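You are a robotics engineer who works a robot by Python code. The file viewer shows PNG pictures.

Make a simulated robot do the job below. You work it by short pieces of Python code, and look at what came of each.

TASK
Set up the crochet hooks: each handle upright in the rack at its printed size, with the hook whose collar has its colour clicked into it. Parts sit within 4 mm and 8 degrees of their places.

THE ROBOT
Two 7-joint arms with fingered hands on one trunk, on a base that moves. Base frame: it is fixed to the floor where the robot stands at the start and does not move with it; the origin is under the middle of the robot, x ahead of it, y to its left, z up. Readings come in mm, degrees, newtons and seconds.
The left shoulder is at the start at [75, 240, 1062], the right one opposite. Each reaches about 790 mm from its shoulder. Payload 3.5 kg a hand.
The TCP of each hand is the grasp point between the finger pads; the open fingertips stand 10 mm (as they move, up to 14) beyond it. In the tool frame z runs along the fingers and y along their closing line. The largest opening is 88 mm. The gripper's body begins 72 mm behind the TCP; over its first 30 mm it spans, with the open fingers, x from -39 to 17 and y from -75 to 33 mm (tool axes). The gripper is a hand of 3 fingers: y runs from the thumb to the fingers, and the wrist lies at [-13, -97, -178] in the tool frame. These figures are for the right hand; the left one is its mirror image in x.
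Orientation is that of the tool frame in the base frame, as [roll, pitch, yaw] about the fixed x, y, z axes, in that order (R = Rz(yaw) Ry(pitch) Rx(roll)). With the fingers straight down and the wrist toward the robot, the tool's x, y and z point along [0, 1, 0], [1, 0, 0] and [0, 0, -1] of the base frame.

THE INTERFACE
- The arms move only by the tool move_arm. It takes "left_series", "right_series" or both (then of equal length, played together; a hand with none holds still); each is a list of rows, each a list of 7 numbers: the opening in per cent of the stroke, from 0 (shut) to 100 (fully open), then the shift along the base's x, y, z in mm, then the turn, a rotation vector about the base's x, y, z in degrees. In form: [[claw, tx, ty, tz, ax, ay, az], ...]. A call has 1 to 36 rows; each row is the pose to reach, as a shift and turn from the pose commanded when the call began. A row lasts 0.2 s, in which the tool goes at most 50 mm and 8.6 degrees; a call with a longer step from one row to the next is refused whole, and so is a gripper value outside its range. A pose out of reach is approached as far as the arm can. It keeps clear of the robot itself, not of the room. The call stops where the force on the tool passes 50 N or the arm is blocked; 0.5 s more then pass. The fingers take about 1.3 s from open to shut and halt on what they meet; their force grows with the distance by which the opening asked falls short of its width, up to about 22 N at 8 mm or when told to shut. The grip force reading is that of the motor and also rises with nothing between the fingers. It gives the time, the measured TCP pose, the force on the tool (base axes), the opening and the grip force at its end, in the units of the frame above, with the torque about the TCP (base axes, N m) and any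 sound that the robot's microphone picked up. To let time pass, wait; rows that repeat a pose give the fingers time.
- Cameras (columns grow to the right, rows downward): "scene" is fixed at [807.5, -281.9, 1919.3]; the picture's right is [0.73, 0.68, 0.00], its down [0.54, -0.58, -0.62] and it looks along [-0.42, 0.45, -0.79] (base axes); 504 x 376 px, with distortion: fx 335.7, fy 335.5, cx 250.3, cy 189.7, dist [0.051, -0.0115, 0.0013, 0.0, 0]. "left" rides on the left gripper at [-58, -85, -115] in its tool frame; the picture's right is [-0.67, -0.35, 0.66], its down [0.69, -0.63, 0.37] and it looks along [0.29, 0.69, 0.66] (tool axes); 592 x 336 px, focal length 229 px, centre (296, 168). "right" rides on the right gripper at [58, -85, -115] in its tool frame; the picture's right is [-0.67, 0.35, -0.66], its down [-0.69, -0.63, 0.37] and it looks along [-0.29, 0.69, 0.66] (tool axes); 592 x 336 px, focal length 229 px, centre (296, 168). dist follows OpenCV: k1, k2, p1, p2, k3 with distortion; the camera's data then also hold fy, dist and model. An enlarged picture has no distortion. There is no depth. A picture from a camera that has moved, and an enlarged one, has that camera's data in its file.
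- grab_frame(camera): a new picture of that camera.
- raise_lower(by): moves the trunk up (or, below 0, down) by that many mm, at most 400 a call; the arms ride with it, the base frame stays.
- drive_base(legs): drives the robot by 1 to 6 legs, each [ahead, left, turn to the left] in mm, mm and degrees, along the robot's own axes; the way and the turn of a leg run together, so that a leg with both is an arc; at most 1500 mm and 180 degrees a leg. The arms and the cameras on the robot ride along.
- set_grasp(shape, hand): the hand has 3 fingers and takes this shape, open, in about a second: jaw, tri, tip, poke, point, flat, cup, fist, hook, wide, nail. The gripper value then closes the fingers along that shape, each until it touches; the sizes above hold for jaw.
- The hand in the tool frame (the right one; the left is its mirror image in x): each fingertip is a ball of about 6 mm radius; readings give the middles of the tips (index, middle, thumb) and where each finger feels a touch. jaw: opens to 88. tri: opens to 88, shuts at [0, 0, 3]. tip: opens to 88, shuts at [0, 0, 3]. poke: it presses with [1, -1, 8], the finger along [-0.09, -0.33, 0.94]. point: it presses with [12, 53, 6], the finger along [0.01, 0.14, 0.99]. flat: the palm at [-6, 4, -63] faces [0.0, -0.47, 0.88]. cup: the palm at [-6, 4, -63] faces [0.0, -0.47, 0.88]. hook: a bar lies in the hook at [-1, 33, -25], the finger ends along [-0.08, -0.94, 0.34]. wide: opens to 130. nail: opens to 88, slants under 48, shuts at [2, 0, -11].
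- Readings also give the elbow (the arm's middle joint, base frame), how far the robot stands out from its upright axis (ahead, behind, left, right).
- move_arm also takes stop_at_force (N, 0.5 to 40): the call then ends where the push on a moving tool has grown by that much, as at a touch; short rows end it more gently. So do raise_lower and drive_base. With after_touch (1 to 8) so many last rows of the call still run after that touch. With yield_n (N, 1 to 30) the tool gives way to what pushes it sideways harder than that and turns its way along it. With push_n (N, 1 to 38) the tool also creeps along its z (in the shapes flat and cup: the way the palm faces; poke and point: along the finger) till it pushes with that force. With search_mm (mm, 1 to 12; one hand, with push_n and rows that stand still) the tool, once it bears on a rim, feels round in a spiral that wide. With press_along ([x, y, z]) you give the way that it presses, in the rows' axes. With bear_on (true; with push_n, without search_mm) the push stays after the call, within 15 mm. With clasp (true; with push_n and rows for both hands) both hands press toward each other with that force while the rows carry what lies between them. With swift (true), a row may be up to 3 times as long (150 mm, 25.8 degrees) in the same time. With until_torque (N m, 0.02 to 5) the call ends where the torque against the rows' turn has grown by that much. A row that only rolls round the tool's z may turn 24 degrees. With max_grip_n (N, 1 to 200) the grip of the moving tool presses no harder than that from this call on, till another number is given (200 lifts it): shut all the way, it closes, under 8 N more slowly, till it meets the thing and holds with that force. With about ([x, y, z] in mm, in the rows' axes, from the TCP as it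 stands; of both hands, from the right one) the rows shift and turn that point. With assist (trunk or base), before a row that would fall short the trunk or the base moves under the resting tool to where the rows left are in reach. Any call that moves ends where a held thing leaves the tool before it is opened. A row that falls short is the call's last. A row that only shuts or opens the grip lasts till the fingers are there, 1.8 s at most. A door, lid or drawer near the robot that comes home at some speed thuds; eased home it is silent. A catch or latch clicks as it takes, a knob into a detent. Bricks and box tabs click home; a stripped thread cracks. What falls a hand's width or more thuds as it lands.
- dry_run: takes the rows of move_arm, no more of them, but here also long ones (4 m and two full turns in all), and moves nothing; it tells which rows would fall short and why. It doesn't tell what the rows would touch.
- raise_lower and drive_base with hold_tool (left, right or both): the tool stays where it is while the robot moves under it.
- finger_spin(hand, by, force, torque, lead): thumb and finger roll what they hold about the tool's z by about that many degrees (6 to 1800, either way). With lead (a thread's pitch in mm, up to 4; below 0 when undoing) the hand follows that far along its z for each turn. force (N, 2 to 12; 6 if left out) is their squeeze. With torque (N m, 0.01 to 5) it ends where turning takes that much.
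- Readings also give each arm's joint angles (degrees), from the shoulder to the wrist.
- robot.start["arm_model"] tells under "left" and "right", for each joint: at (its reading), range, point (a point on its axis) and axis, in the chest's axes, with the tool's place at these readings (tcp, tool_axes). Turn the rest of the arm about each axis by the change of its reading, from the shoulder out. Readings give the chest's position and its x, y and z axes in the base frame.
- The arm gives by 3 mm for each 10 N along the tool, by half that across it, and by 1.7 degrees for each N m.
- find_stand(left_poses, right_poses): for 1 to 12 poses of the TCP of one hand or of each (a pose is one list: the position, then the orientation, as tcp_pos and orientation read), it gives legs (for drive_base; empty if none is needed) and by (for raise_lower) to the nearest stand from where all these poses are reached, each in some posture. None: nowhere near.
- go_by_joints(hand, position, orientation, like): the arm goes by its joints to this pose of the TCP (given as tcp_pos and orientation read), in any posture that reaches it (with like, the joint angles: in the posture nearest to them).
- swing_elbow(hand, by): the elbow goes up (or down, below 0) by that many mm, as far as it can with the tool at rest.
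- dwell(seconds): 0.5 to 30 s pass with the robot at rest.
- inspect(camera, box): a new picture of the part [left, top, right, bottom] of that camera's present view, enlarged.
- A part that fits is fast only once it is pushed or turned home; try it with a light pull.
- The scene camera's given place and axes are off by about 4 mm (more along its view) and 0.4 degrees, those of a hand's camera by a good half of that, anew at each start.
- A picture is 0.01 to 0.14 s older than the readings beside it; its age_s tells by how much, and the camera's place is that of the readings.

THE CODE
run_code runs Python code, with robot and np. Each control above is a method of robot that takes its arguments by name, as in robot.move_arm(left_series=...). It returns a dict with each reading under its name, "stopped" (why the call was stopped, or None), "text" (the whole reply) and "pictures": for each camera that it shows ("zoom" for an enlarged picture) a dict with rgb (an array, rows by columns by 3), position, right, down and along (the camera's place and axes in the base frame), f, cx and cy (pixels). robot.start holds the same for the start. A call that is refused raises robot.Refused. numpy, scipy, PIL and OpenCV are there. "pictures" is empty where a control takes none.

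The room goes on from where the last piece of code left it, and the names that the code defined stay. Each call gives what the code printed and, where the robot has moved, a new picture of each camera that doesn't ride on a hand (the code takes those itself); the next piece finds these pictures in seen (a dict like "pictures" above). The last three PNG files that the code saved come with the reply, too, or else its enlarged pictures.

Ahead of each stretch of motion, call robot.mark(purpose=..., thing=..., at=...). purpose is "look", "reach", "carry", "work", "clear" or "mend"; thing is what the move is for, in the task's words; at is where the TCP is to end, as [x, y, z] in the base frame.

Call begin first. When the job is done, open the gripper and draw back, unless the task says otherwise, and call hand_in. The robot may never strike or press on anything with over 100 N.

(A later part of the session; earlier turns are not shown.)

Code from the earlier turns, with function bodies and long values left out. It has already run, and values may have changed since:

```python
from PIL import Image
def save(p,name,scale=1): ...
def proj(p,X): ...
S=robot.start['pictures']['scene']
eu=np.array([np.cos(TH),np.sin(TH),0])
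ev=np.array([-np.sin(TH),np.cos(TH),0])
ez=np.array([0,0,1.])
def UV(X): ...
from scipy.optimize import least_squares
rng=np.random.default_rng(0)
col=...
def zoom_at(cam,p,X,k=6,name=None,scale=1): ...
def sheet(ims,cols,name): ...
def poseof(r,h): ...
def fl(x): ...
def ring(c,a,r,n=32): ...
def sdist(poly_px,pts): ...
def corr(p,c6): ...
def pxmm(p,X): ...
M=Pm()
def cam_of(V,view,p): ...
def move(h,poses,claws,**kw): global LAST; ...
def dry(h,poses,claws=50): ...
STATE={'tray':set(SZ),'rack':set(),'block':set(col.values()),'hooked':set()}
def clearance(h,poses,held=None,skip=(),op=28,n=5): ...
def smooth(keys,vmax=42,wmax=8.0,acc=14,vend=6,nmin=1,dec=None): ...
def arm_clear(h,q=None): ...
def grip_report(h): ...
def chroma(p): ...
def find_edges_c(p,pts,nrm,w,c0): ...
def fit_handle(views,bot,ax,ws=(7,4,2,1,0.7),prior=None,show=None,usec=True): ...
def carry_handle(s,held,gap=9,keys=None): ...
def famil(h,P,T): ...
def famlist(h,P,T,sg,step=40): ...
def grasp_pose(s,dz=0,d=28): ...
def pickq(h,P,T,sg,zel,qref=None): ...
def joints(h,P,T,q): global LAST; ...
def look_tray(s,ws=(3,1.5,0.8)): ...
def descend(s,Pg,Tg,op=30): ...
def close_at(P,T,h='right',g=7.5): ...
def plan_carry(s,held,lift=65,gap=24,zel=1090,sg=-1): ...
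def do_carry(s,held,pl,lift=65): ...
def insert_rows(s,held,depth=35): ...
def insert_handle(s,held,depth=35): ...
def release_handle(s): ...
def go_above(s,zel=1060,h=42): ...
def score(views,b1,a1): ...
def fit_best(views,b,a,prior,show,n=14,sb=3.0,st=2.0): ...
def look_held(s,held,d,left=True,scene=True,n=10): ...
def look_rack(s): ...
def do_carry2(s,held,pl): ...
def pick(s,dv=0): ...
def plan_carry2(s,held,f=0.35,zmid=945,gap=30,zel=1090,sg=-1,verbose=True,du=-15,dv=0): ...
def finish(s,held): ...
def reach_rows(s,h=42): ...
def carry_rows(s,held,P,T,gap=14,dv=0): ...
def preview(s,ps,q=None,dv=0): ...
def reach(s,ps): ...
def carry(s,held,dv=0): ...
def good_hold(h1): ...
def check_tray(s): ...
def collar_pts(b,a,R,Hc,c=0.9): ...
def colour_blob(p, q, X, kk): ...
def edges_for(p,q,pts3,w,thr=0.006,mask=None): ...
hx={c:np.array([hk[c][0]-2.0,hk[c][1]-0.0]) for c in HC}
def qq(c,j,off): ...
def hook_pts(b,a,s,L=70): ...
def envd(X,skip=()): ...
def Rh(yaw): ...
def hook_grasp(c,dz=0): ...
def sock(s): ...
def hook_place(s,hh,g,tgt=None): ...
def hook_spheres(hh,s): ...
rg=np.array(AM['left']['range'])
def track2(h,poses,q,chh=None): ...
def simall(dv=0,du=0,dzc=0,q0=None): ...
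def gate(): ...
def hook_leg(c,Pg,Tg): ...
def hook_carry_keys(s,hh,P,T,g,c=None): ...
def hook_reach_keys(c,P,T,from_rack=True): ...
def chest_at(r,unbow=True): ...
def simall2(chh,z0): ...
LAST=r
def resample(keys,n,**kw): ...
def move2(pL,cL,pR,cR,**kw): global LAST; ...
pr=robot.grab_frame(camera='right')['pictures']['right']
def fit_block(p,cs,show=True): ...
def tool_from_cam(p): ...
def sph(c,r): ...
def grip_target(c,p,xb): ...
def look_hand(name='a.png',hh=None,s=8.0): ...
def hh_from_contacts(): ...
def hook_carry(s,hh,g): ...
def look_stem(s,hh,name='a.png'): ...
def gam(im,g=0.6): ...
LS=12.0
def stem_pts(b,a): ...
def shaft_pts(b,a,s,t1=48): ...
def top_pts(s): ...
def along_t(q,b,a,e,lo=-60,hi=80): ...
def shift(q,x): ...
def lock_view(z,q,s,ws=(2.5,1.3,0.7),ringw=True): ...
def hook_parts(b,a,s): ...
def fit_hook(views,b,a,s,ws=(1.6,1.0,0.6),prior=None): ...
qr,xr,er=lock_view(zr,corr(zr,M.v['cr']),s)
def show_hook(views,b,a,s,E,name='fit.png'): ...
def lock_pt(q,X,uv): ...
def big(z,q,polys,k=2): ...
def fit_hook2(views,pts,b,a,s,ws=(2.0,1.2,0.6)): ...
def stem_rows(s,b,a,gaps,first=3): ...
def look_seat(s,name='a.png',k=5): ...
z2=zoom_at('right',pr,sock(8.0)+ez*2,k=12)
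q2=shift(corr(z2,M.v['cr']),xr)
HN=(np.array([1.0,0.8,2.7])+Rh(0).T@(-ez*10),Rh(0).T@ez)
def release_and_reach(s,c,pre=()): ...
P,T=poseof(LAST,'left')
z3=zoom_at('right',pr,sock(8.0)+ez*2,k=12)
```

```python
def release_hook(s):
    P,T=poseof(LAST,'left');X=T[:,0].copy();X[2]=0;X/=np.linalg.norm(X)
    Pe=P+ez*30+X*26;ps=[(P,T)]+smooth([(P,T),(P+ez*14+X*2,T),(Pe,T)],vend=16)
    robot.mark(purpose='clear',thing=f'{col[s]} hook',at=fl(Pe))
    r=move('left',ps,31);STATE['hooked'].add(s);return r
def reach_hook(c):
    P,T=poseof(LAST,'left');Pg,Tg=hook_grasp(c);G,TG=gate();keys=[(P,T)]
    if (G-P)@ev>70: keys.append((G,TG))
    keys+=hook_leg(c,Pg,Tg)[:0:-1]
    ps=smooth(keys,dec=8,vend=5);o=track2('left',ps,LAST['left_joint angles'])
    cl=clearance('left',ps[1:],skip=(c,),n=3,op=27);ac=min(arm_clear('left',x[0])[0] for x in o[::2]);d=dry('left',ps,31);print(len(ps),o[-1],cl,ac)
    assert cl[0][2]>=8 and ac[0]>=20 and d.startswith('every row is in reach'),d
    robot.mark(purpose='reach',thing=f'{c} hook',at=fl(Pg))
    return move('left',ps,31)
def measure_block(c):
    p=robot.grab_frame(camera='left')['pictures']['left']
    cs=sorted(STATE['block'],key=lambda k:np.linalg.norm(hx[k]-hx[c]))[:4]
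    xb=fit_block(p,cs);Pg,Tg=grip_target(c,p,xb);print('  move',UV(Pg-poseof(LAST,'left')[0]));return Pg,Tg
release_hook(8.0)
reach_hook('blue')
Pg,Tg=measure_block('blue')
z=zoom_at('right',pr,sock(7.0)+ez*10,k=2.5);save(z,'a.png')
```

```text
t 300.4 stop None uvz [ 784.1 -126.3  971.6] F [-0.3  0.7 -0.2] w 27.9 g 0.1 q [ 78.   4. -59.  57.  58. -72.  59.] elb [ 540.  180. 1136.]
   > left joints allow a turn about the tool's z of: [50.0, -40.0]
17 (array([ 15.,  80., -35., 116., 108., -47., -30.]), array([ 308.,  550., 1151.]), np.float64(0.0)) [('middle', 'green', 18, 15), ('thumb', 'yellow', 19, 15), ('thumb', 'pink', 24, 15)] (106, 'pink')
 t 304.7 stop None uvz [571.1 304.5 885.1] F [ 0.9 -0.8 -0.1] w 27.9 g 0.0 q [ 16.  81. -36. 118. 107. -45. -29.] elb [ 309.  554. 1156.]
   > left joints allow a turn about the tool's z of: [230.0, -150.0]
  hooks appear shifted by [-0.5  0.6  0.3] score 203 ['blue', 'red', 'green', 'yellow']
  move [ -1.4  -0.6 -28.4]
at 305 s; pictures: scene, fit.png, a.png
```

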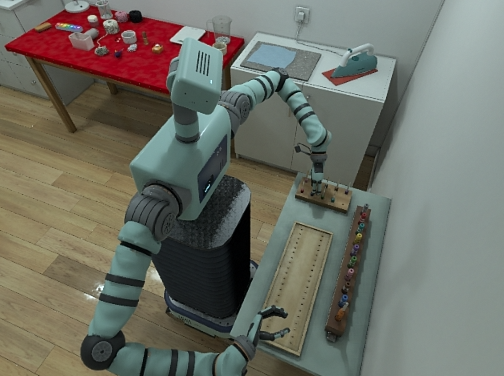

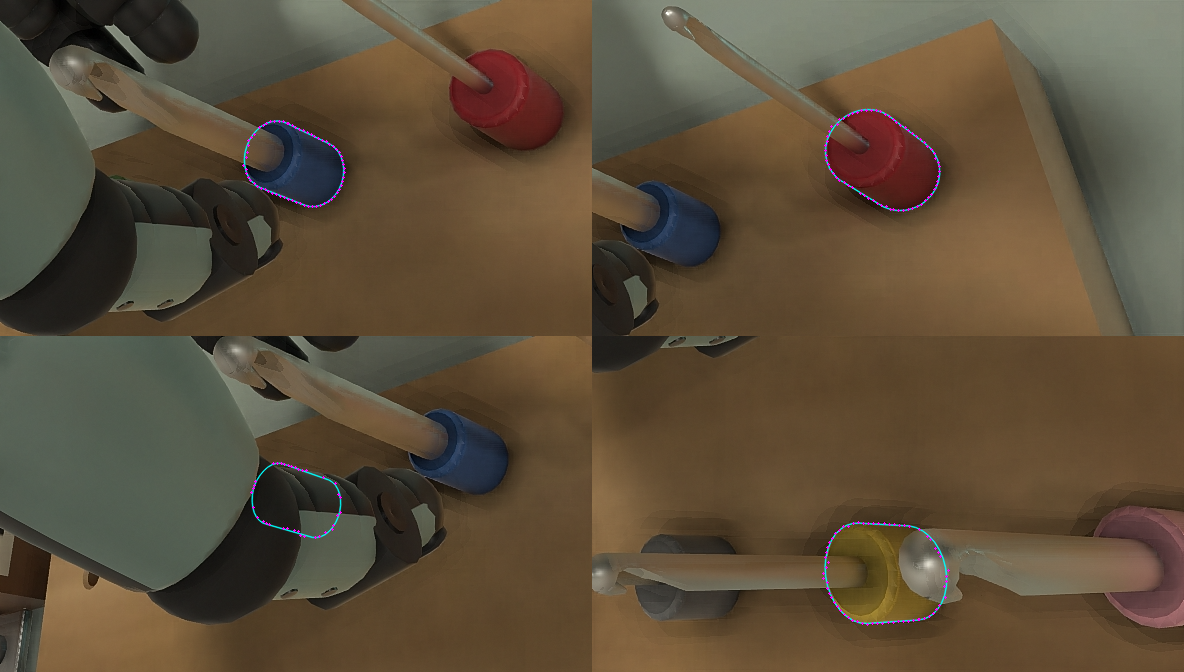

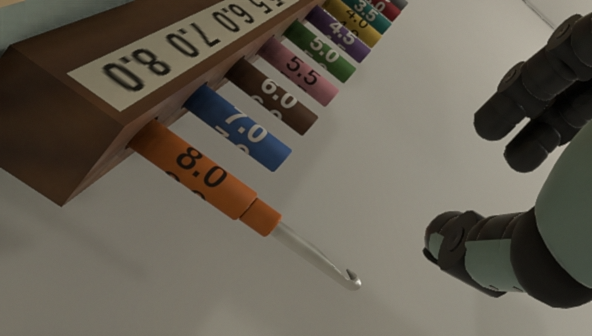

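```python
def grab_hook(c,Pg,Tg,g=6):
    P,T=poseof(LAST,'left')
    ps=smooth([(P,T),(Pg+ez*15,Tg),(Pg,Tg)],vmax=10,acc=8,dec=4,vend=2)
    r=move('left',ps,[31,30,29]+[28]*(len(ps)-3),stop_at_force=4)
    assert r['stopped'] is None
    P,T=poseof(LAST,'left')
    r=move('left',[(P,T)]*3,[14,0,0],max_grip_n=g);return grip_report('left')
ok=grab_hook('blue',Pg,Tg)
if ok: hh=hh_from_contacts();print(hh)
look_hand(s=7.0)
P,T=poseof(LAST,'left');pc=smooth(hook_carry_keys(7.0,HN,P,T,18),acc=9,dec=8)
for o in track2('left',pc,LAST['left_joint angles'])[::3]: print(o)
```

```text
t 306.2 stop None uvz [569.5 303.4 858.4] F [-0.2  0.1 -1.2] w 26.4 g 0.0 q [ 16.  77. -38. 114. 106. -45. -32.] elb [ 310.  553. 1136.]
   > left joints allow a turn about the tool's z of: [230.0, -160.0]
 t 308.1 stop None uvz [570.5 303.5 856.9] F [ 0.6 -0.2 -1. ] w 7.9 g 3.0 q [ 16.  77. -38. 114. 106. -45. -32.] elb [ 314.  551. 1134.]
   > left_mean force: [0.2, -0.08, -0.02]
   > left_touch: [[-3.1, 6.6, 3.0], [5.0, 3.5, 3.8], [-0.2, -6.0, 1.5]]
   > right_mean force: [0.01, 0.09, 0.04]
   > left joints allow a turn about the tool's z of: [230.0, -160.0]
  tips [[-5.1, 10.0, 3.3], [8.7, 4.9, 3.6], [-0.2, -10.8, 2.6]] contact minus tip z [-0.3  0.2 -1.1] mean -0.6 span 19.0
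(array([ 0.3,  0.1, 12.7]), array([ 0.,  0., -1.]))
(array([ 16.,  78., -38., 115., 107., -45., -31.]), array([ 312.,  550., 1140.]), np.float64(0.0))
(array([ 22.,  86., -34., 121., 114., -50., -22.]), array([ 319.,  557., 1190.]), np.float64(0.0))
(array([ 44.,  69., -44., 110.,  97., -59.,   8.]), array([ 409.,  515., 1149.]), np.float64(0.0))
(array([ 58.,  51., -52., 101.,  79., -67.,  36.]), array([ 487.,  437., 1126.]), np.float64(0.0))
(array([ 67.,  31., -58.,  91.,  68., -75.,  56.]), array([ 534.,  337., 1117.]), np.float64(0.0))
(array([ 74.,  14., -60.,  72.,  63., -75.,  61.]), array([ 547.,  241., 1124.]), np.float64(0.0))
at 308 s; pictures: scene, a.png
```

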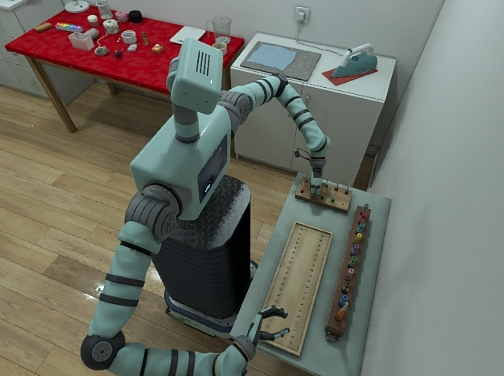

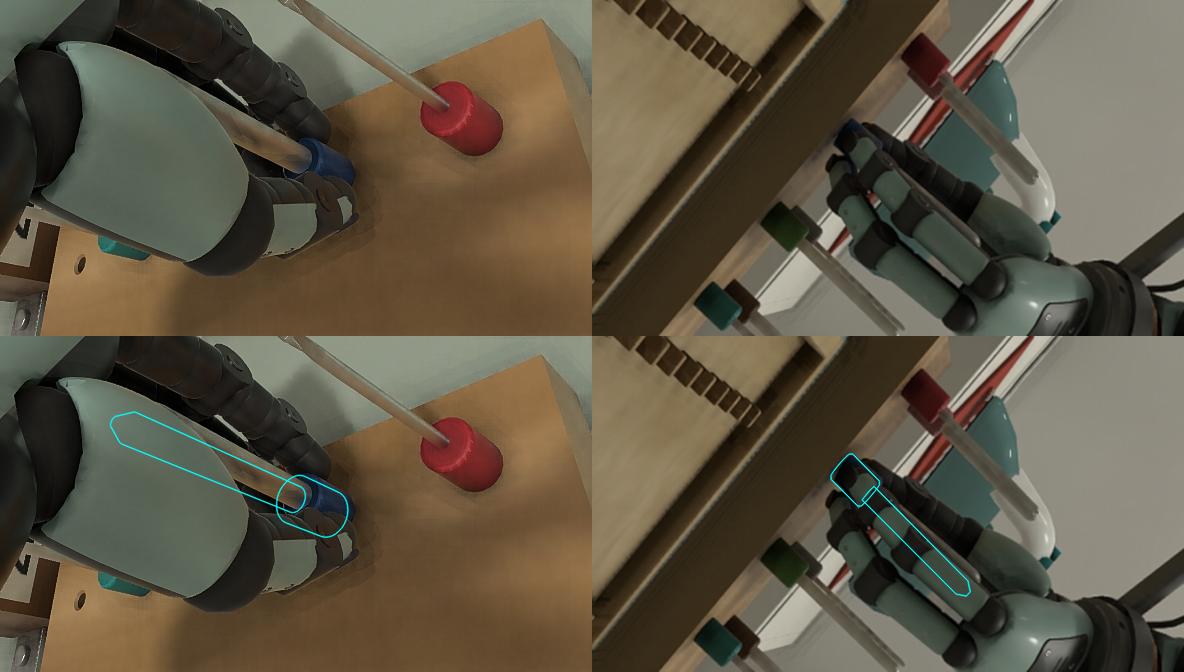

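```python
hh=(HN[0]+np.array([-2.3,-0.5,0]),HN[1])
hook_carry(7.0,hh,18.5)
def take_views(s,kr=None):
    p=robot.grab_frame(camera='left')['pictures']['left'];X=sock(s)+ez*22
    dist=np.linalg.norm(pr['position']-X);kr=kr or min(9,max(4,dist/62))
    zl=zoom_at('left',p,X,k=5);zr=zoom_at('right',pr,sock(s)+ez*28,k=kr);zs=zoom_at('scene',S,X,k=14)
    ql,xl,_=lock_view(zl,corr(zl,M.v['cl']),s);qr,xr,_=lock_view(zr,shift(corr(zr,M.v['cr']),(-0.2,-0.8)),s);print('  locks',xl,xr)
    return p,zl,ql,zr,qr,zs,cam_of(M.v,'s',zs)
pL_,zl,ql,zr,qr,zs,qs_=take_views(7.0)
Pc,Tc=tool_from_cam(pL_);b=Pc+Tc@hh[0];a=Tc@hh[1];s=7.0
pol=list(hook_parts(b,a,s).values())+[top_pts(s),ring(sock(s),ez,3.8)]
Image.fromarray(big(zl,ql,pol)).save('a.png');Image.fromarray(big(zr,qr,pol)).save('b.png');Image.fromarray(big(zs,qs_,pol)).save('c.png')
```

```text
18 (array([ 74.,   9., -61.,  62.,  60., -70.,  60.]), array([ 542.,  210., 1120.]), np.float64(0.0)) [('held', 'rack6.0', 13, 11), ('held', 'rack5.5', 20, 10)] (87, 'pink')
 t 312.7 stop None uvz [773.9 -98.2 960. ] F [-0.6  0.9 -0.7] w 5.1 g 5.8 q [ 75.  10. -60.  66.  61. -74.  61.] elb [ 542.  215. 1128.]
   > left_touch: [[-3.7, 5.9, 2.9], [4.8, 3.1, 2.3], [-0.6, -5.5, 3.9]]
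   > left joints allow a turn about the tool's z of: [60.0, -60.0]
  tips [[-4.7, 8.6, 3.2], [8.7, 4.9, 3.6], [-0.2, -10.6, 2.4]] contact minus tip z [-0.3 -1.3  1.5] mean 0.4 span 17.9
  locks [ 2.1 -0.8] [0.5 0.6]
at 313 s; pictures: scene, a.png, b.png, c.png
```

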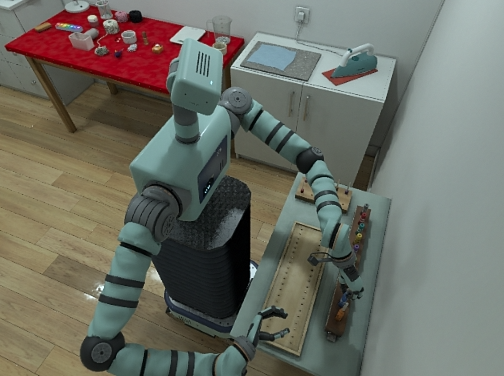

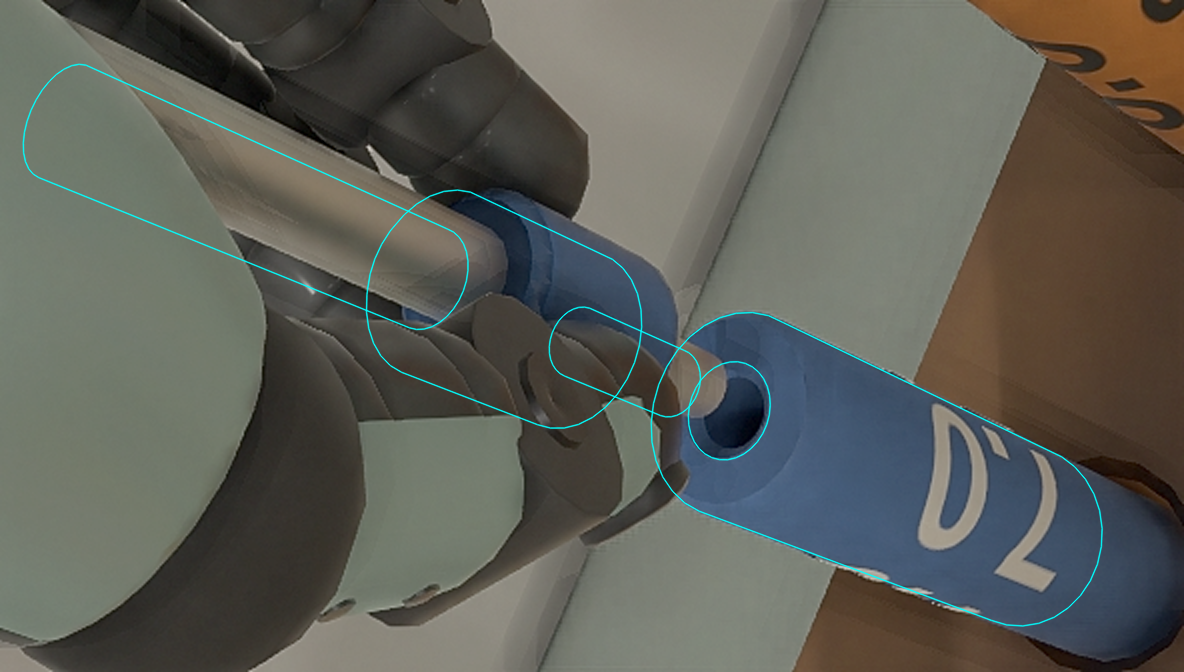

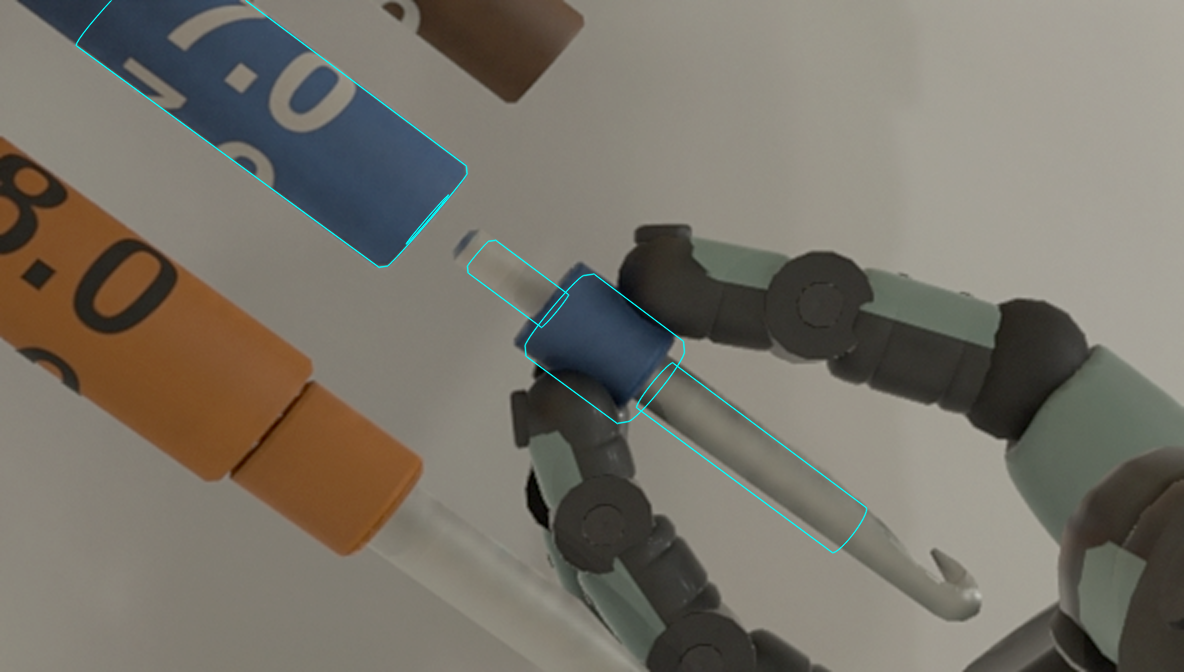

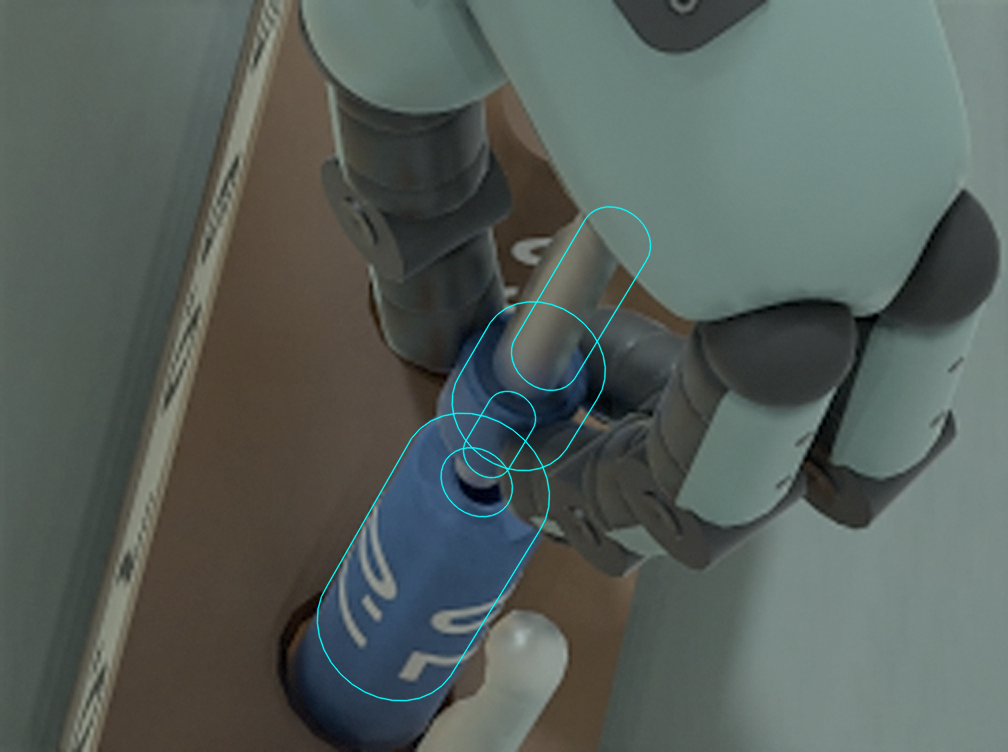

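```python
def fit_hook3(views,b,a,s,ws=(2.0,1.2,0.6),pts=()):
    "views: (z,q,{part:(lo,hi,side)},mask hulls in px)"
    b=b.copy();a=a.copy()
    for w in ws:
        E=[]
        for z,q,use,masks in views:
            ps=hook_parts(b,a,s);ee=[];p0,p1=proj(q,np.array([b,b+a*30]));n=np.array([-(p1-p0)[1],(p1-p0)[0]]);n*=np.sign(n[1])
            for k,(lo,hi,side) in use.items():
                e,kk=edges_for(z,q,ps[k],w,0.004 if k=='stem' else 0.006);t=along_t(q,b,a,e);e=e[(t>=lo)&(t<=hi)]
                if side and len(e): e=e[((e-p0)@n)*side>0]
                if k=='stem' and len(e): e=e[sdist(proj(q,ps['collar']),e)>0.4*kk]
                for m in masks:
                    if len(e): e=e[sdist(m,e)>0]
                ee.append((k,e,kk))
            E.append(ee)
        def un(x): aa=a+(x[3]*eu+x[4]*ev)/30;return b+x[:3],aa/np.linalg.norm(aa)
        def f(x):
            bb,aa=un(x);ps=hook_parts(bb,aa,s);r=[x*0.03]
            for (z,q,_,_),ee in zip(views,E):
                for k,e,kk in ee:
                    if len(e): r.append(sdist(proj(q,ps[k]),e)/kk*(1.5 if k=='stem' else 1))
            for q,t,uv,wt in pts: r+= [(proj(q,bb+aa*t)[0]-np.array(uv))/pxmm(q,bb)*0.5]*wt
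            return np.concatenate(r)
        sol=least_squares(f,np.zeros(5),loss='cauchy',f_scale=max(0.15,w/5),x_scale=1.0,max_nfev=20);r=f(sol.x);b,a=un(sol.x)
    return np.exp(-(r/0.25)**2).sum(),b,a,E
def measure_hook(s,hh,V=None,n=8,scene=True):
    p,zl,ql,zr,qr,zs,qs_=V or take_views(s);Pc,Tc=tool_from_cam(p);q0=corr(zl,M.v['cl'])
    th=np.array(LAST['left_fingertips'][2]);th=np.array([0,th[1],2.0])
    mk=[proj(q0,np.vstack([sph(Pc+Tc@th,7.3),sph(Pc+Tc@(th+[0,-9,-13]),9.0),sph(Pc+Tc@(th+[0,-18,-34]),9.5)]))]
    views=[(zl,ql,{'stem':(-15,-6,0),'collar':(-5,16,-1),'shaft':(22,37,0)},mk),(zr,qr,{'stem':(-14,0,0),'collar':(-2,5,0),'shaft':(20,42,0)},[])]
    if scene: views.append((zs,qs_,{'shaft':(19,34,0)},[]))
    b0=Pc+Tc@hh[0]+(ql['position']-q0['position']);a0=Tc@hh[1];res=[]
    for k in range(n):
        db=(k>0)*rng.normal(size=3)*1.4;da=(k>0)*(eu*rng.normal()+ev*rng.normal())*0.03
        res.append(fit_hook3(views,b0+db,(a0+da)/np.linalg.norm(a0+da),s))
    res.sort(key=lambda x:-x[0]);sc,b,a,E=res[0]
    print('  scores',[round(x[0]) for x in res],'\n  tips',[UV(x[1]-x[2]*LS-sock(s)).round(1).tolist() for x in res[:3]],'lean',UV(a)[:2]*57.3,'in tool',Tc.T@(b+a*10-Pc-(ql['position']-q0['position'])))
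    show_hook([v[:3] for v in views],b,a,s,E)
    return b,a
b,a=measure_hook(7.0,hh,(pL_,zl,ql,zr,qr,zs,qs_))
```

```text
scores [147, 147, 146, 146, 117, 99, 80, 80] 
  tips [[-1.2, -1.0, 5.8], [-1.2, -1.0, 5.8], [-1.2, -1.0, 5.8]] lean [-1.7 -1. ] in tool [-1.  -0.1  3.3]
at 313 s; pictures: fit.png
```

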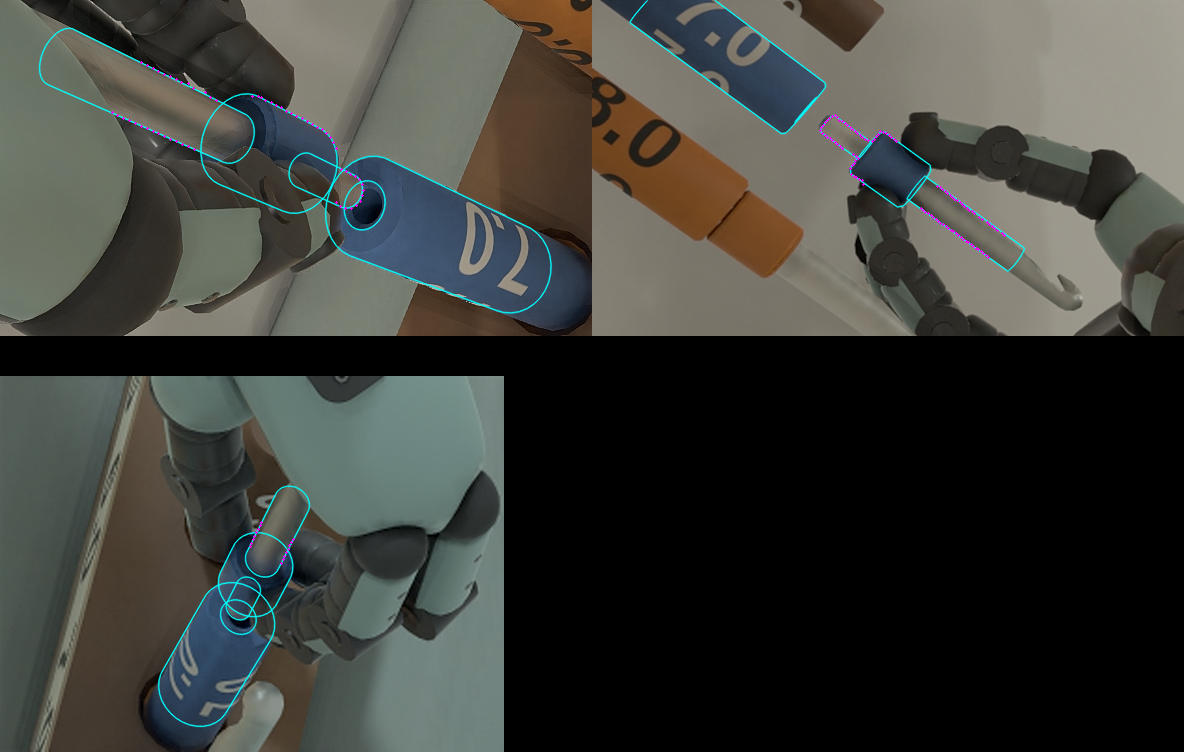

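```python
def press_hook(s,b,a,stop=7):
    ps=stem_rows(s,b,a,[2.5,0.5,-2,-4.5,-7,-9.3,-11.3,-12.7],first=2)
    P0,T0=poseof(LAST,'left');tip0=T0.T@(b-a*LS-P0)
    robot.mark(purpose='work',thing=f'{col[s]} hook',at=fl(ps[-1][0]))
    r=move('left',ps,0,stop_at_force=stop)
    P,T=poseof(LAST,'left');print('  tip',UV(P+T@tip0-sock(s)),'heard',r.get('heard'))
    X=sock(s)+ez*4;p=robot.grab_frame(camera='left')['pictures']['left'];dist=np.linalg.norm(pr['position']-X)
    sheet([gam(zoom_at('left',p,X,k=5)['rgb'],0.75),gam(zoom_at('right',pr,X,k=min(14,dist/35))['rgb'],0.75)],2,'seat.png')
    return r.get('heard')=='snap'
ok=press_hook(7.0,b,a)
```

```text
t 315.0 stop None uvz [776.3 -96.8 941.8] F [ 0.2 -0.1  2. ] w 5.1 g 6.6 q [ 74.   9. -59.  63.  61. -71.  59.] elb [ 542.  215. 1118.]
   > left_touch: [[-3.4, 6.0, 3.0], [4.5, 3.1, 2.8], [0.4, -6.6, 2.4]]
   > left joints allow a turn about the tool's z of: [60.0, -60.0]
  tip [  0.5  -0.4 -12.3] heard None
at 315 s; pictures: scene, seat.png
```

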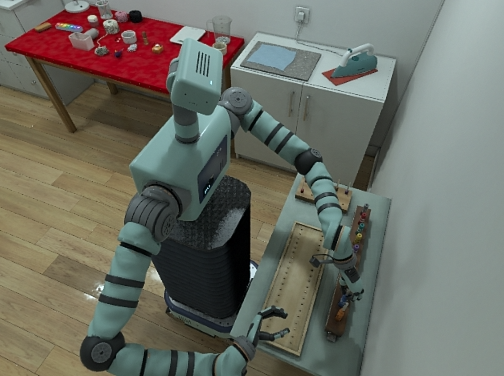

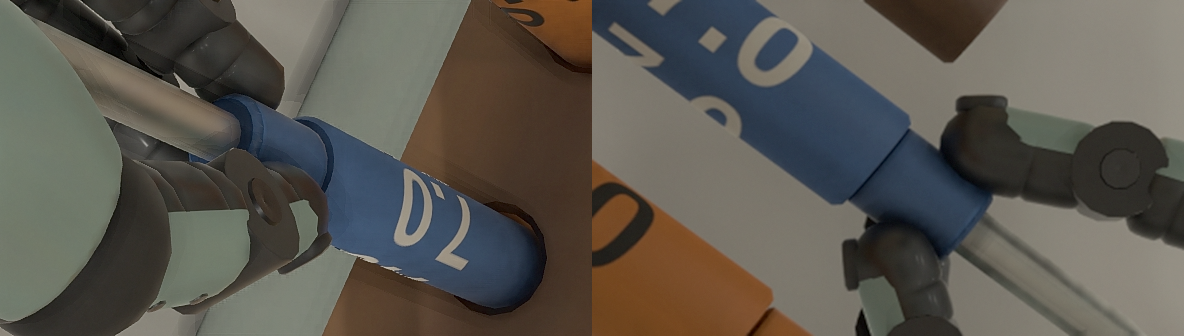

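```python
def press_more(s,d=2.0,stop=5):
    P,T=poseof(LAST,'left')
    r=move('left',[(P-ez*d*f,T) for f in (0.35,0.7,1.0)],0,stop_at_force=stop);print('  heard',r.get('heard'))
    X=sock(s)+ez*4;p=robot.grab_frame(camera='left')['pictures']['left'];dist=np.linalg.norm(pr['position']-X)
    sheet([gam(zoom_at('left',p,X,k=5)['rgb'],0.75),gam(zoom_at('right',pr,X,k=min(14,dist/35))['rgb'],0.75)],2,'seat.png')
    return r.get('heard')=='snap'
ok=press_more(7.0)
```

```text
t 315.9 stop None uvz [776.1 -97.3 940.7] F [-0.4 -0.1  5.3] w 5.3 g 6.5 q [ 74.   9. -60.  63.  61. -70.  59.] elb [ 541.  216. 1115.]
   > left_touch: [[-3.2, 6.0, 3.2], [4.8, 3.1, 3.1], [0.4, -5.6, 3.1]]
   > left joints allow a turn about the tool's z of: [60.0, -60.0]
   > heard: snap
  heard snap
at 316 s; pictures: scene, seat.png
```

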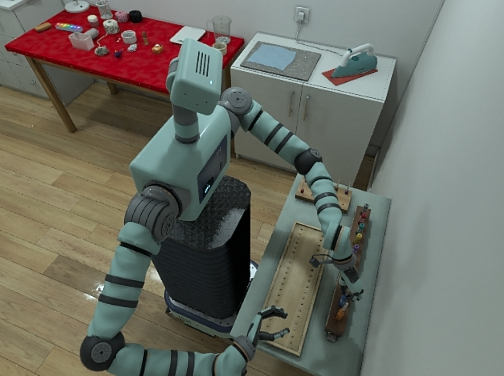

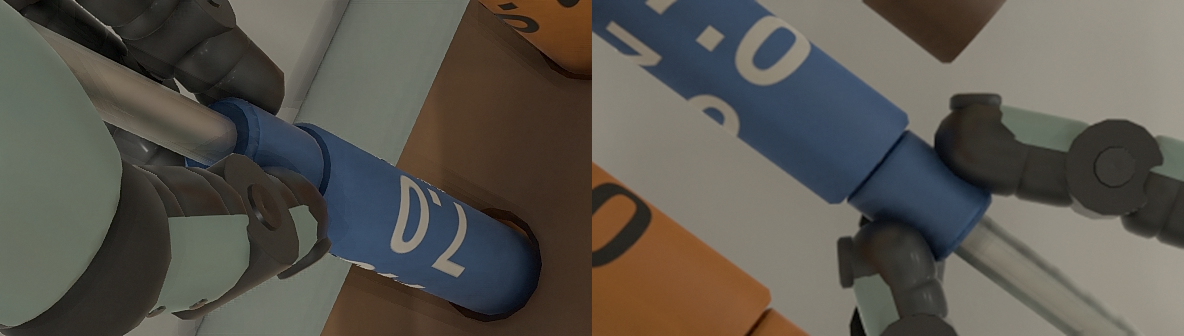

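```python
def press_hook(s,b,a,stop=8):
    ps=stem_rows(s,b,a,[2.5,0.5,-2,-4.8,-7.6,-10.2,-12.2,-13.6,-14.7],first=2)
    P0,T0=poseof(LAST,'left');tip0=T0.T@(b-a*LS-P0)
    robot.mark(purpose='work',thing=f'{col[s]} hook',at=fl(ps[-1][0]))
    r=move('left',ps,0,stop_at_force=stop)
    P,T=poseof(LAST,'left');print('  tip',UV(P+T@tip0-sock(s)),'heard',r.get('heard'))
    X=sock(s)+ez*4;p=robot.grab_frame(camera='left')['pictures']['left'];dist=np.linalg.norm(pr['position']-X)
    sheet([gam(zoom_at('left',p,X,k=5)['rgb'],0.75),gam(zoom_at('right',pr,X,k=min(14,dist/35))['rgb'],0.75)],2,'seat.png')
    return r.get('heard')=='snap'
GP=np.array([0.5,0.8,2.7])
release_hook(7.0)
reach_hook('brown')
Pg,Tg=measure_block('brown')
```

```text
t 319.0 stop None uvz [789.8 -74.7 970.5] F [-0.7 -1.1 -0.4] w 26.6 g 0.1 q [ 75.  13. -57.  66.  65. -74.  57.] elb [ 548.  235. 1129.]
   > left joints allow a turn about the tool's z of: [60.0, -70.0]
16 (array([ 26.,  72., -35.,  92., 125., -62., -43.]), array([ 351.,  534., 1128.]), np.float64(0.0)) [('index', 'teal', 17, 14), ('middle', 'purple', 19, 14), ('thumb', 'grey', 30, 13)] (122, 'wall')
 t 323.2 stop None uvz [652.  365.  885.7] F [-0.4 -0.3 -0.6] w 26.6 g 0.2 q [ 25.  72. -33.  94. 123. -62. -42.] elb [ 346.  540. 1126.]
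   > left joints allow a turn about the tool's z of: [210.0, -30.0]
  hooks appear shifted by [-0.6  1.1  0.3] score 199 ['brown', 'grey', 'purple', 'teal']
  move [  0.4  -0.4 -29.4]
at 323 s; pictures: scene, fit.png
```

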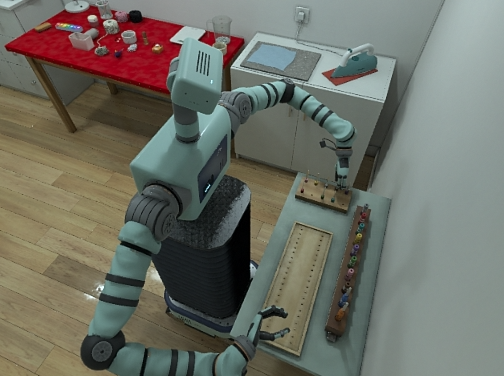

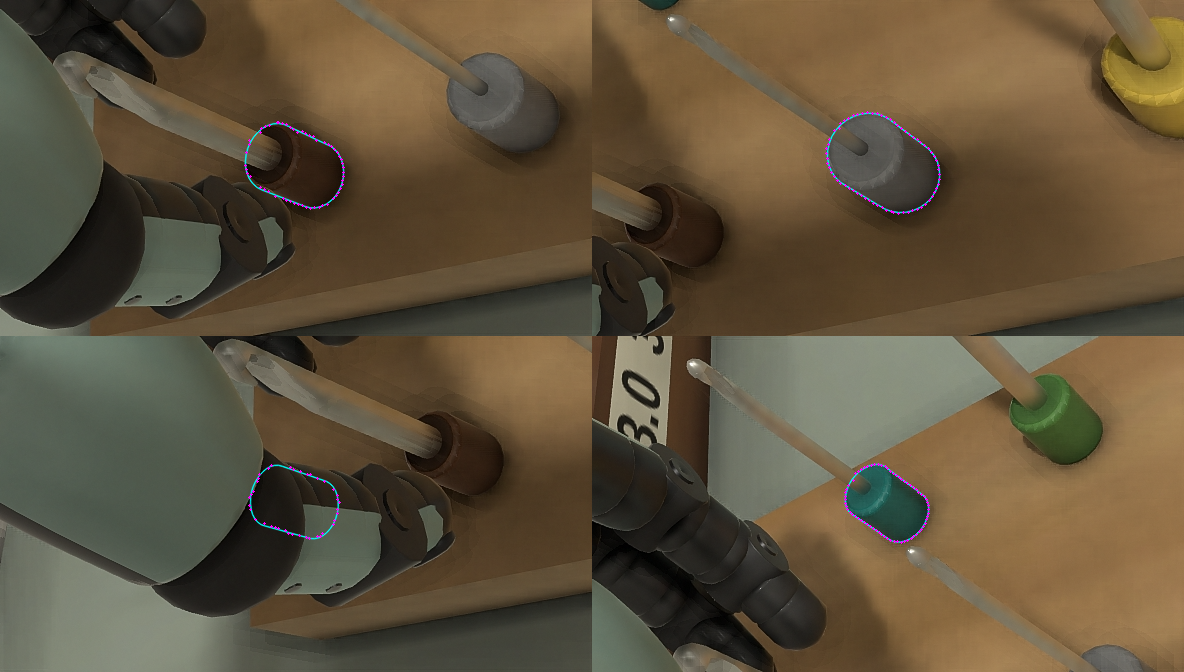

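```python
def fetch(s,Pg,Tg):
    c=col[s];ok=grab_hook(c,Pg,Tg);assert ok
    hh=hh_from_contacts();hh=(0.5*(hh[0]+HN[0]+np.array([-0.8,-0.6,0.3])),hh[1]);print('  hh',hh[0])
    assert -2.5<hh[0][0]<3.5
    ok=hook_carry(s,hh,18.5)
    return hh
hh=fetch(6.0,Pg,Tg)
b,a=measure_hook(6.0,hh)
```

```text
t 324.9 stop None uvz [652.6 364.  856.1] F [-0.3  0.2 -1. ] w 24.7 g 0.0 q [ 24.  68. -34.  90. 122. -61. -45.] elb [ 347.  529. 1108.]
   > left joints allow a turn about the tool's z of: [200.0, -30.0]
 t 326.4 stop None uvz [652.7 364.2 856.1] F [0.1 0.1 0.4] w 9.3 g 3.4 q [ 24.  68. -34.  90. 122. -61. -45.] elb [ 347.  529. 1108.]
   > left_mean force: [0.0, -0.08, 0.19]
   > left_touch: [-, [4.3, 2.8, 4.6], [-0.3, -5.9, 3.2]]
   > right_mean force: [0.2, 0.11, 0.3]
   > left joints allow a turn about the tool's z of: [200.0, -30.0]
  not three contacts [None, [4.3, 2.8, 4.6], [-0.3, -5.9, 3.2]]
Traceback (most recent call last):
  File "code198", line 7, in <module>
    hh=fetch(6.0,Pg,Tg)
  File "code198", line 2, in fetch
    c=col[s];ok=grab_hook(c,Pg,Tg);assert ok
                                          ^^
AssertionError
at 326 s; pictures: scene
```

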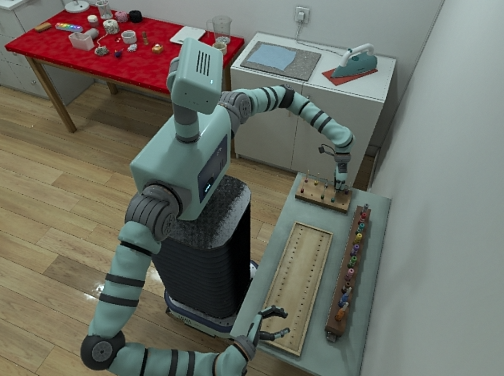

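```python
print(LAST['left_fingertips'])
P,T=poseof(LAST,'left');r=move('left',[(P,T)]*2,0);ok=grip_report('left')
look_hand(s=6.0)
```

```text
[[-5.0, 12.5, 2.3], [9.3, 5.3, 3.5], [-0.2, -12.4, 2.0]]
 t 326.9 stop None uvz [652.5 364.4 856. ] F [ 0.3 -0.1  0.5] w 7.6 g 4.3 q [ 24.  68. -34.  90. 122. -61. -45.] elb [ 347.  529. 1108.]
   > left_mean force: [-0.16, 0.01, -0.09]
   > left_touch: [[-2.1, 6.7, 3.2], [4.6, 3.7, 2.7], [0.1, -5.3, 2.4]]
   > right_mean force: [-0.26, -0.25, -0.4]
   > left joints allow a turn about the tool's z of: [200.0, -30.0]
  tips [[-4.8, 11.0, 2.8], [10.5, 6.3, 2.9], [0.0, -9.9, 1.4]] contact minus tip z [ 0.4 -0.2  1. ] mean 0.6 span 19.3
at 327 s; pictures: scene, a.png
```

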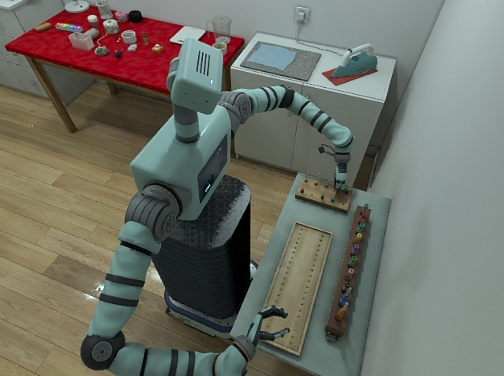

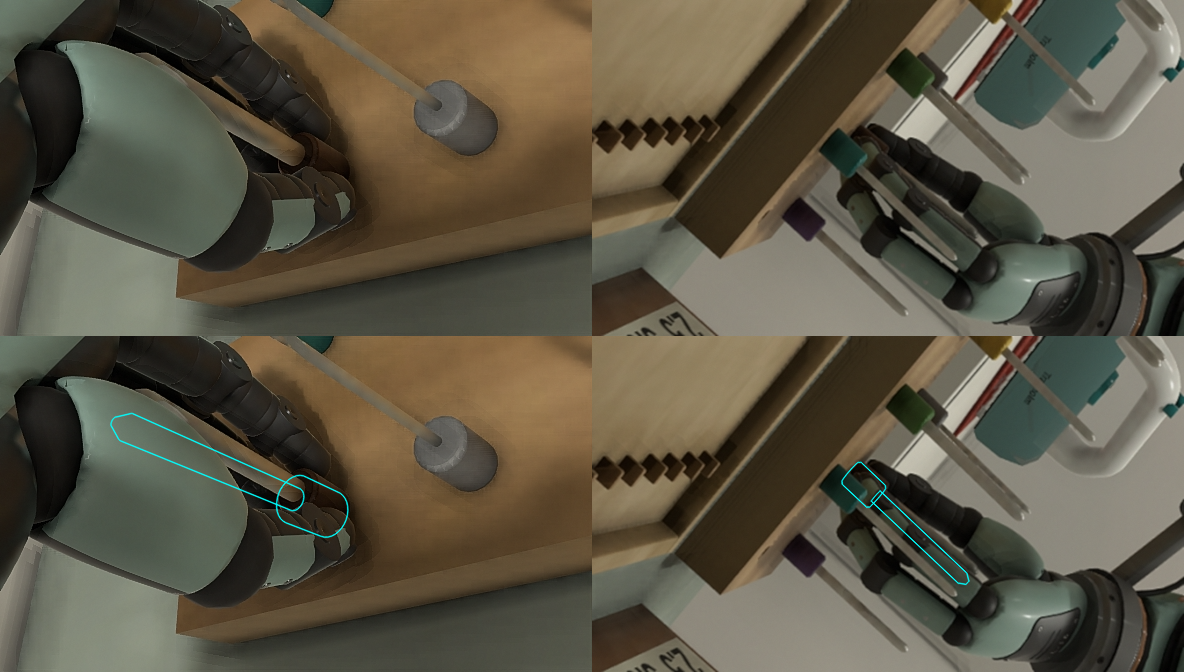

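```python
def grab_hook(c,Pg,Tg,g=6):
    P,T=poseof(LAST,'left')
    ps=smooth([(P,T),(Pg+ez*15,Tg),(Pg,Tg)],vmax=10,acc=8,dec=4,vend=2)
    r=move('left',ps,[31,30,29]+[28]*(len(ps)-3),stop_at_force=4)
    assert r['stopped'] is None
    P,T=poseof(LAST,'left')
    r=move('left',[(P,T)]*5,[14,0,0,0,0],max_grip_n=g);return grip_report('left')
hh=(HN[0]+np.array([-1.4,-0.4,0.3]),HN[1])
hook_carry(6.0,hh,18.5)
b,a=measure_hook(6.0,hh,n=10)
```

```text
16 (array([ 71.,  17., -61.,  72.,  61., -71.,  60.]), array([ 544.,  257., 1114.]), np.float64(0.0)) [('held', 'rack5.5', 15, 9), ('index', 'hook7.0', 20, 12)] (115, 'grey')
 t 331.0 stop None uvz [775.  -52.6 959.2] F [-0.3  0.   0.2] w 5.9 g 5.1 q [ 72.  17. -59.  75.  63. -76.  61.] elb [ 544.  259. 1118.]
   > left_touch: [[-3.3, 7.4, 2.7], [4.5, 5.1, 3.2], [0.5, -5.1, 2.9]]
   > left joints allow a turn about the tool's z of: [70.0, -80.0]
  tips [[-4.8, 11.0, 2.8], [9.1, 6.8, 3.7], [0.0, -9.9, 1.4]] contact minus tip z [-0.1 -0.5  1.5] mean 0.6 span 19.4
  locks [1.  0.7] [-0.  -0.5]
  scores [136, 136, 122, 108, 101, 82, 80, 80, 79, 64] 
  tips [[1.8, -0.4, 6.5], [1.8, -0.4, 6.5], [1.8, -0.3, 3.5]] lean [-1.2 -1.1] in tool [-1.1  0.9  1.7]
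at 331 s; pictures: scene, fit.png
```

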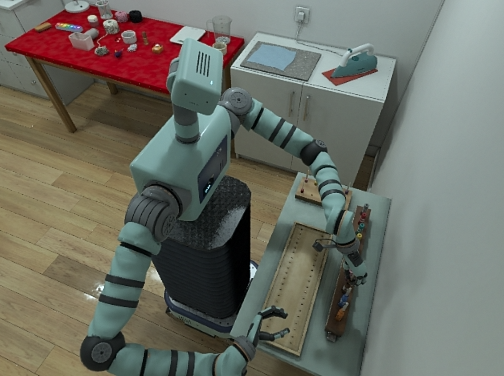

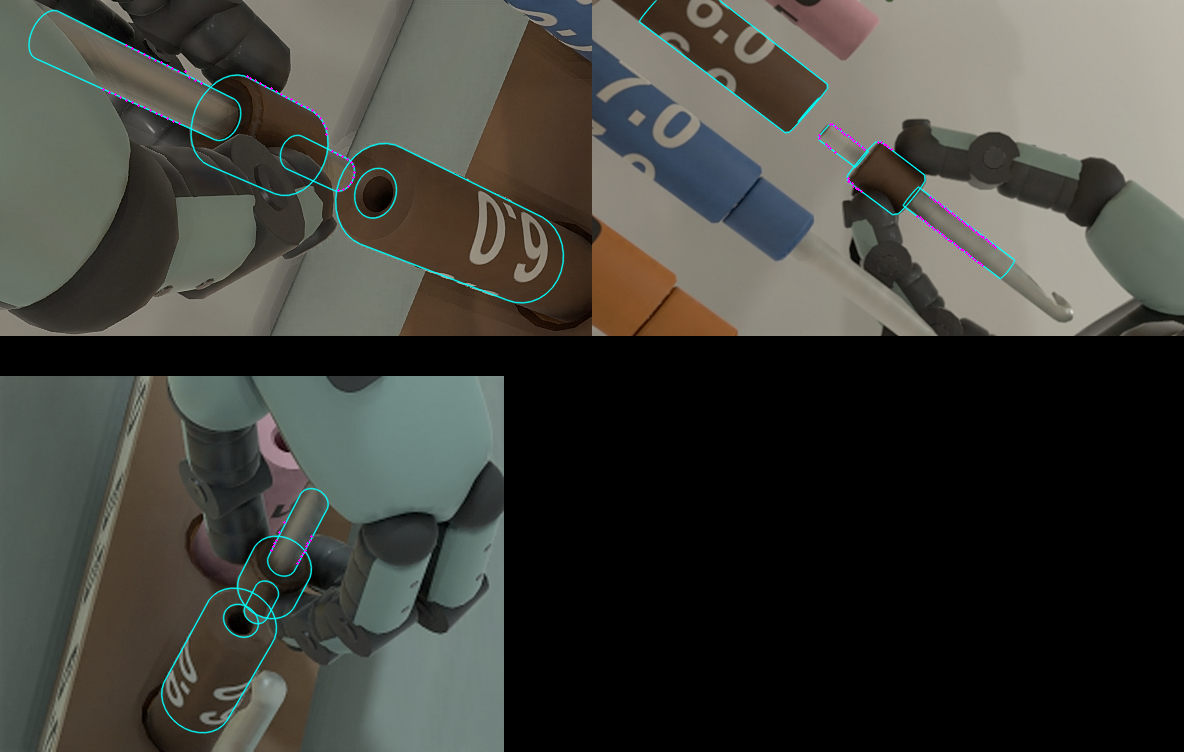

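```python
ok=press_hook(6.0,b,a)
```

```text
t 333.5 stop None uvz [774.  -51.6 939. ] F [-0.3 -1.3  2.8] w 6.4 g 6.0 q [ 70.  17. -59.  74.  61. -72.  59.] elb [ 544.  261. 1110.]
   > left_touch: [[-4.1, 7.4, 2.7], [5.5, 4.0, 3.1], [0.6, -4.8, 2.0]]
   > left joints allow a turn about the tool's z of: [70.0, -80.0]
   > heard: snap
  tip [  0.4   0.1 -13.7] heard snap
at 334 s; pictures: scene, seat.png
```

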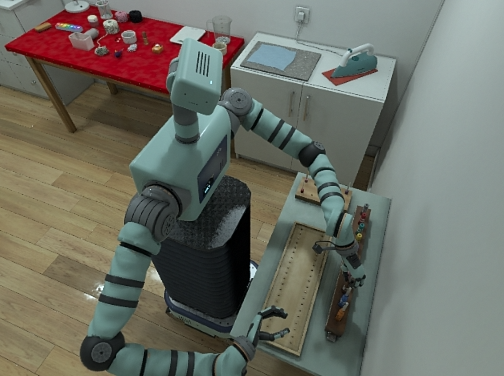

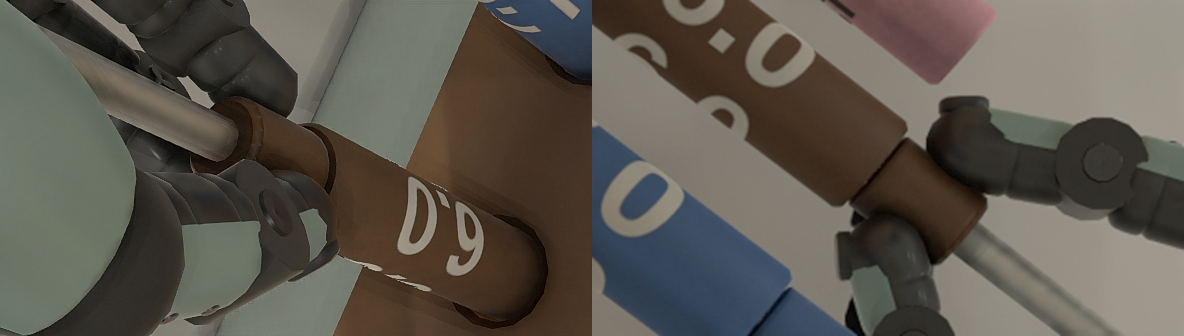

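```python
release_hook(6.0)
def preview_hook(s):
    c=col[s];P,T=poseof(LAST,'left');Pg,Tg=hook_grasp(c);G,TG=gate();keys=[(P,T)]
    if (G-P)@ev>70: keys.append((G,TG))
    keys+=hook_leg(c,Pg,Tg)[:0:-1]
    ps=smooth(keys,dec=8,vend=5)+[(Pg,Tg)];pc=smooth(hook_carry_keys(s,HN,Pg,Tg,18),acc=9,dec=8)
    o=track2('left',ps+pc,LAST['left_joint angles']);Qs=np.array([x[0] for x in o]);mg=np.minimum(Qs-rg[:,0],rg[:,1]-Qs).min(0)
    print('  preview pick',o[len(ps)-1],'place',o[-1],'margin',mg.min(),mg.argmin()+1,'step',abs(np.diff(Qs,axis=0)).max(),'err',max(x[2] for x in o))
    return mg.min()>6 and abs(np.diff(Qs,axis=0)).max()<25
print(preview_hook(5.5))
```

```text
t 335.8 stop None uvz [788.3 -29.1 967.7] F [ 0.1 -0.  -0.1] w 28.0 g 0.0 q [ 71.  21. -56.  75.  66. -74.  57.] elb [ 546.  277. 1123.]
   > left joints allow a turn about the tool's z of: [70.0, -90.0]
  preview pick (array([  0.,  86., -30., 113., 122., -40., -54.]), array([ 267.,  562., 1175.]), np.float64(0.0)) place (array([ 69.,  25., -59.,  81.,  64., -74.,  60.]), array([ 542.,  301., 1117.]), np.float64(0.0)) margin 22.0 4 step 17.0 err 0.0
True
at 336 s; pictures: scene
```

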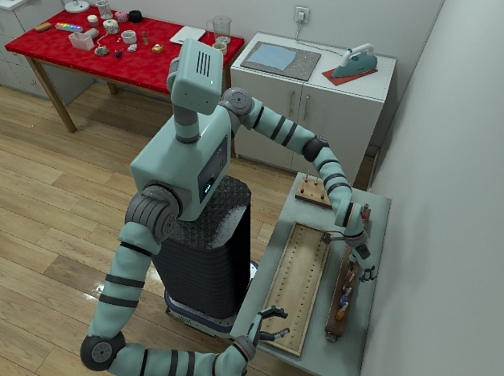

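```python
def measure_block(c):
    p=robot.grab_frame(camera='left')['pictures']['left']
    # leave out the neighbour that the thumb hides
    cs=[k for k in sorted(STATE['block'],key=lambda k:np.linalg.norm(hx[k]-hx[c])) if not(hx[k][0]-hx[c][0]>20 and abs(hx[k][1]-hx[c][1])<20)][:4]
    xb=fit_block(p,cs);Pg,Tg=grip_target(c,p,xb);print('  move',UV(Pg-poseof(LAST,'left')[0]));return Pg,Tg
reach_hook('pink')
Pg,Tg=measure_block('pink')
```

```text
17 (array([ -1.,  91., -27., 117., 126., -40., -53.]), array([ 267.,  564., 1203.]), np.float64(0.0)) [('index', 'red', 17, 15), ('middle', 'yellow', 19, 15), ('middle', 'rack4.0', 29, 3)] (119, 'wall')
 t 340.0 stop None uvz [525.7 363.9 887.5] F [-0.  -0.9  0.3] w 28.0 g 0.0 q [ -2.  92. -26. 118. 126. -38. -53.] elb [ 270.  566. 1209.]
   > left joints allow a turn about the tool's z of: [220.0, -10.0]
  hooks appear shifted by [-0.8  0.1  1. ] score 153 ['pink', 'red', 'green', 'teal']
  move [  0.9  -0.2 -30.2]
at 340 s; pictures: scene, fit.png
```

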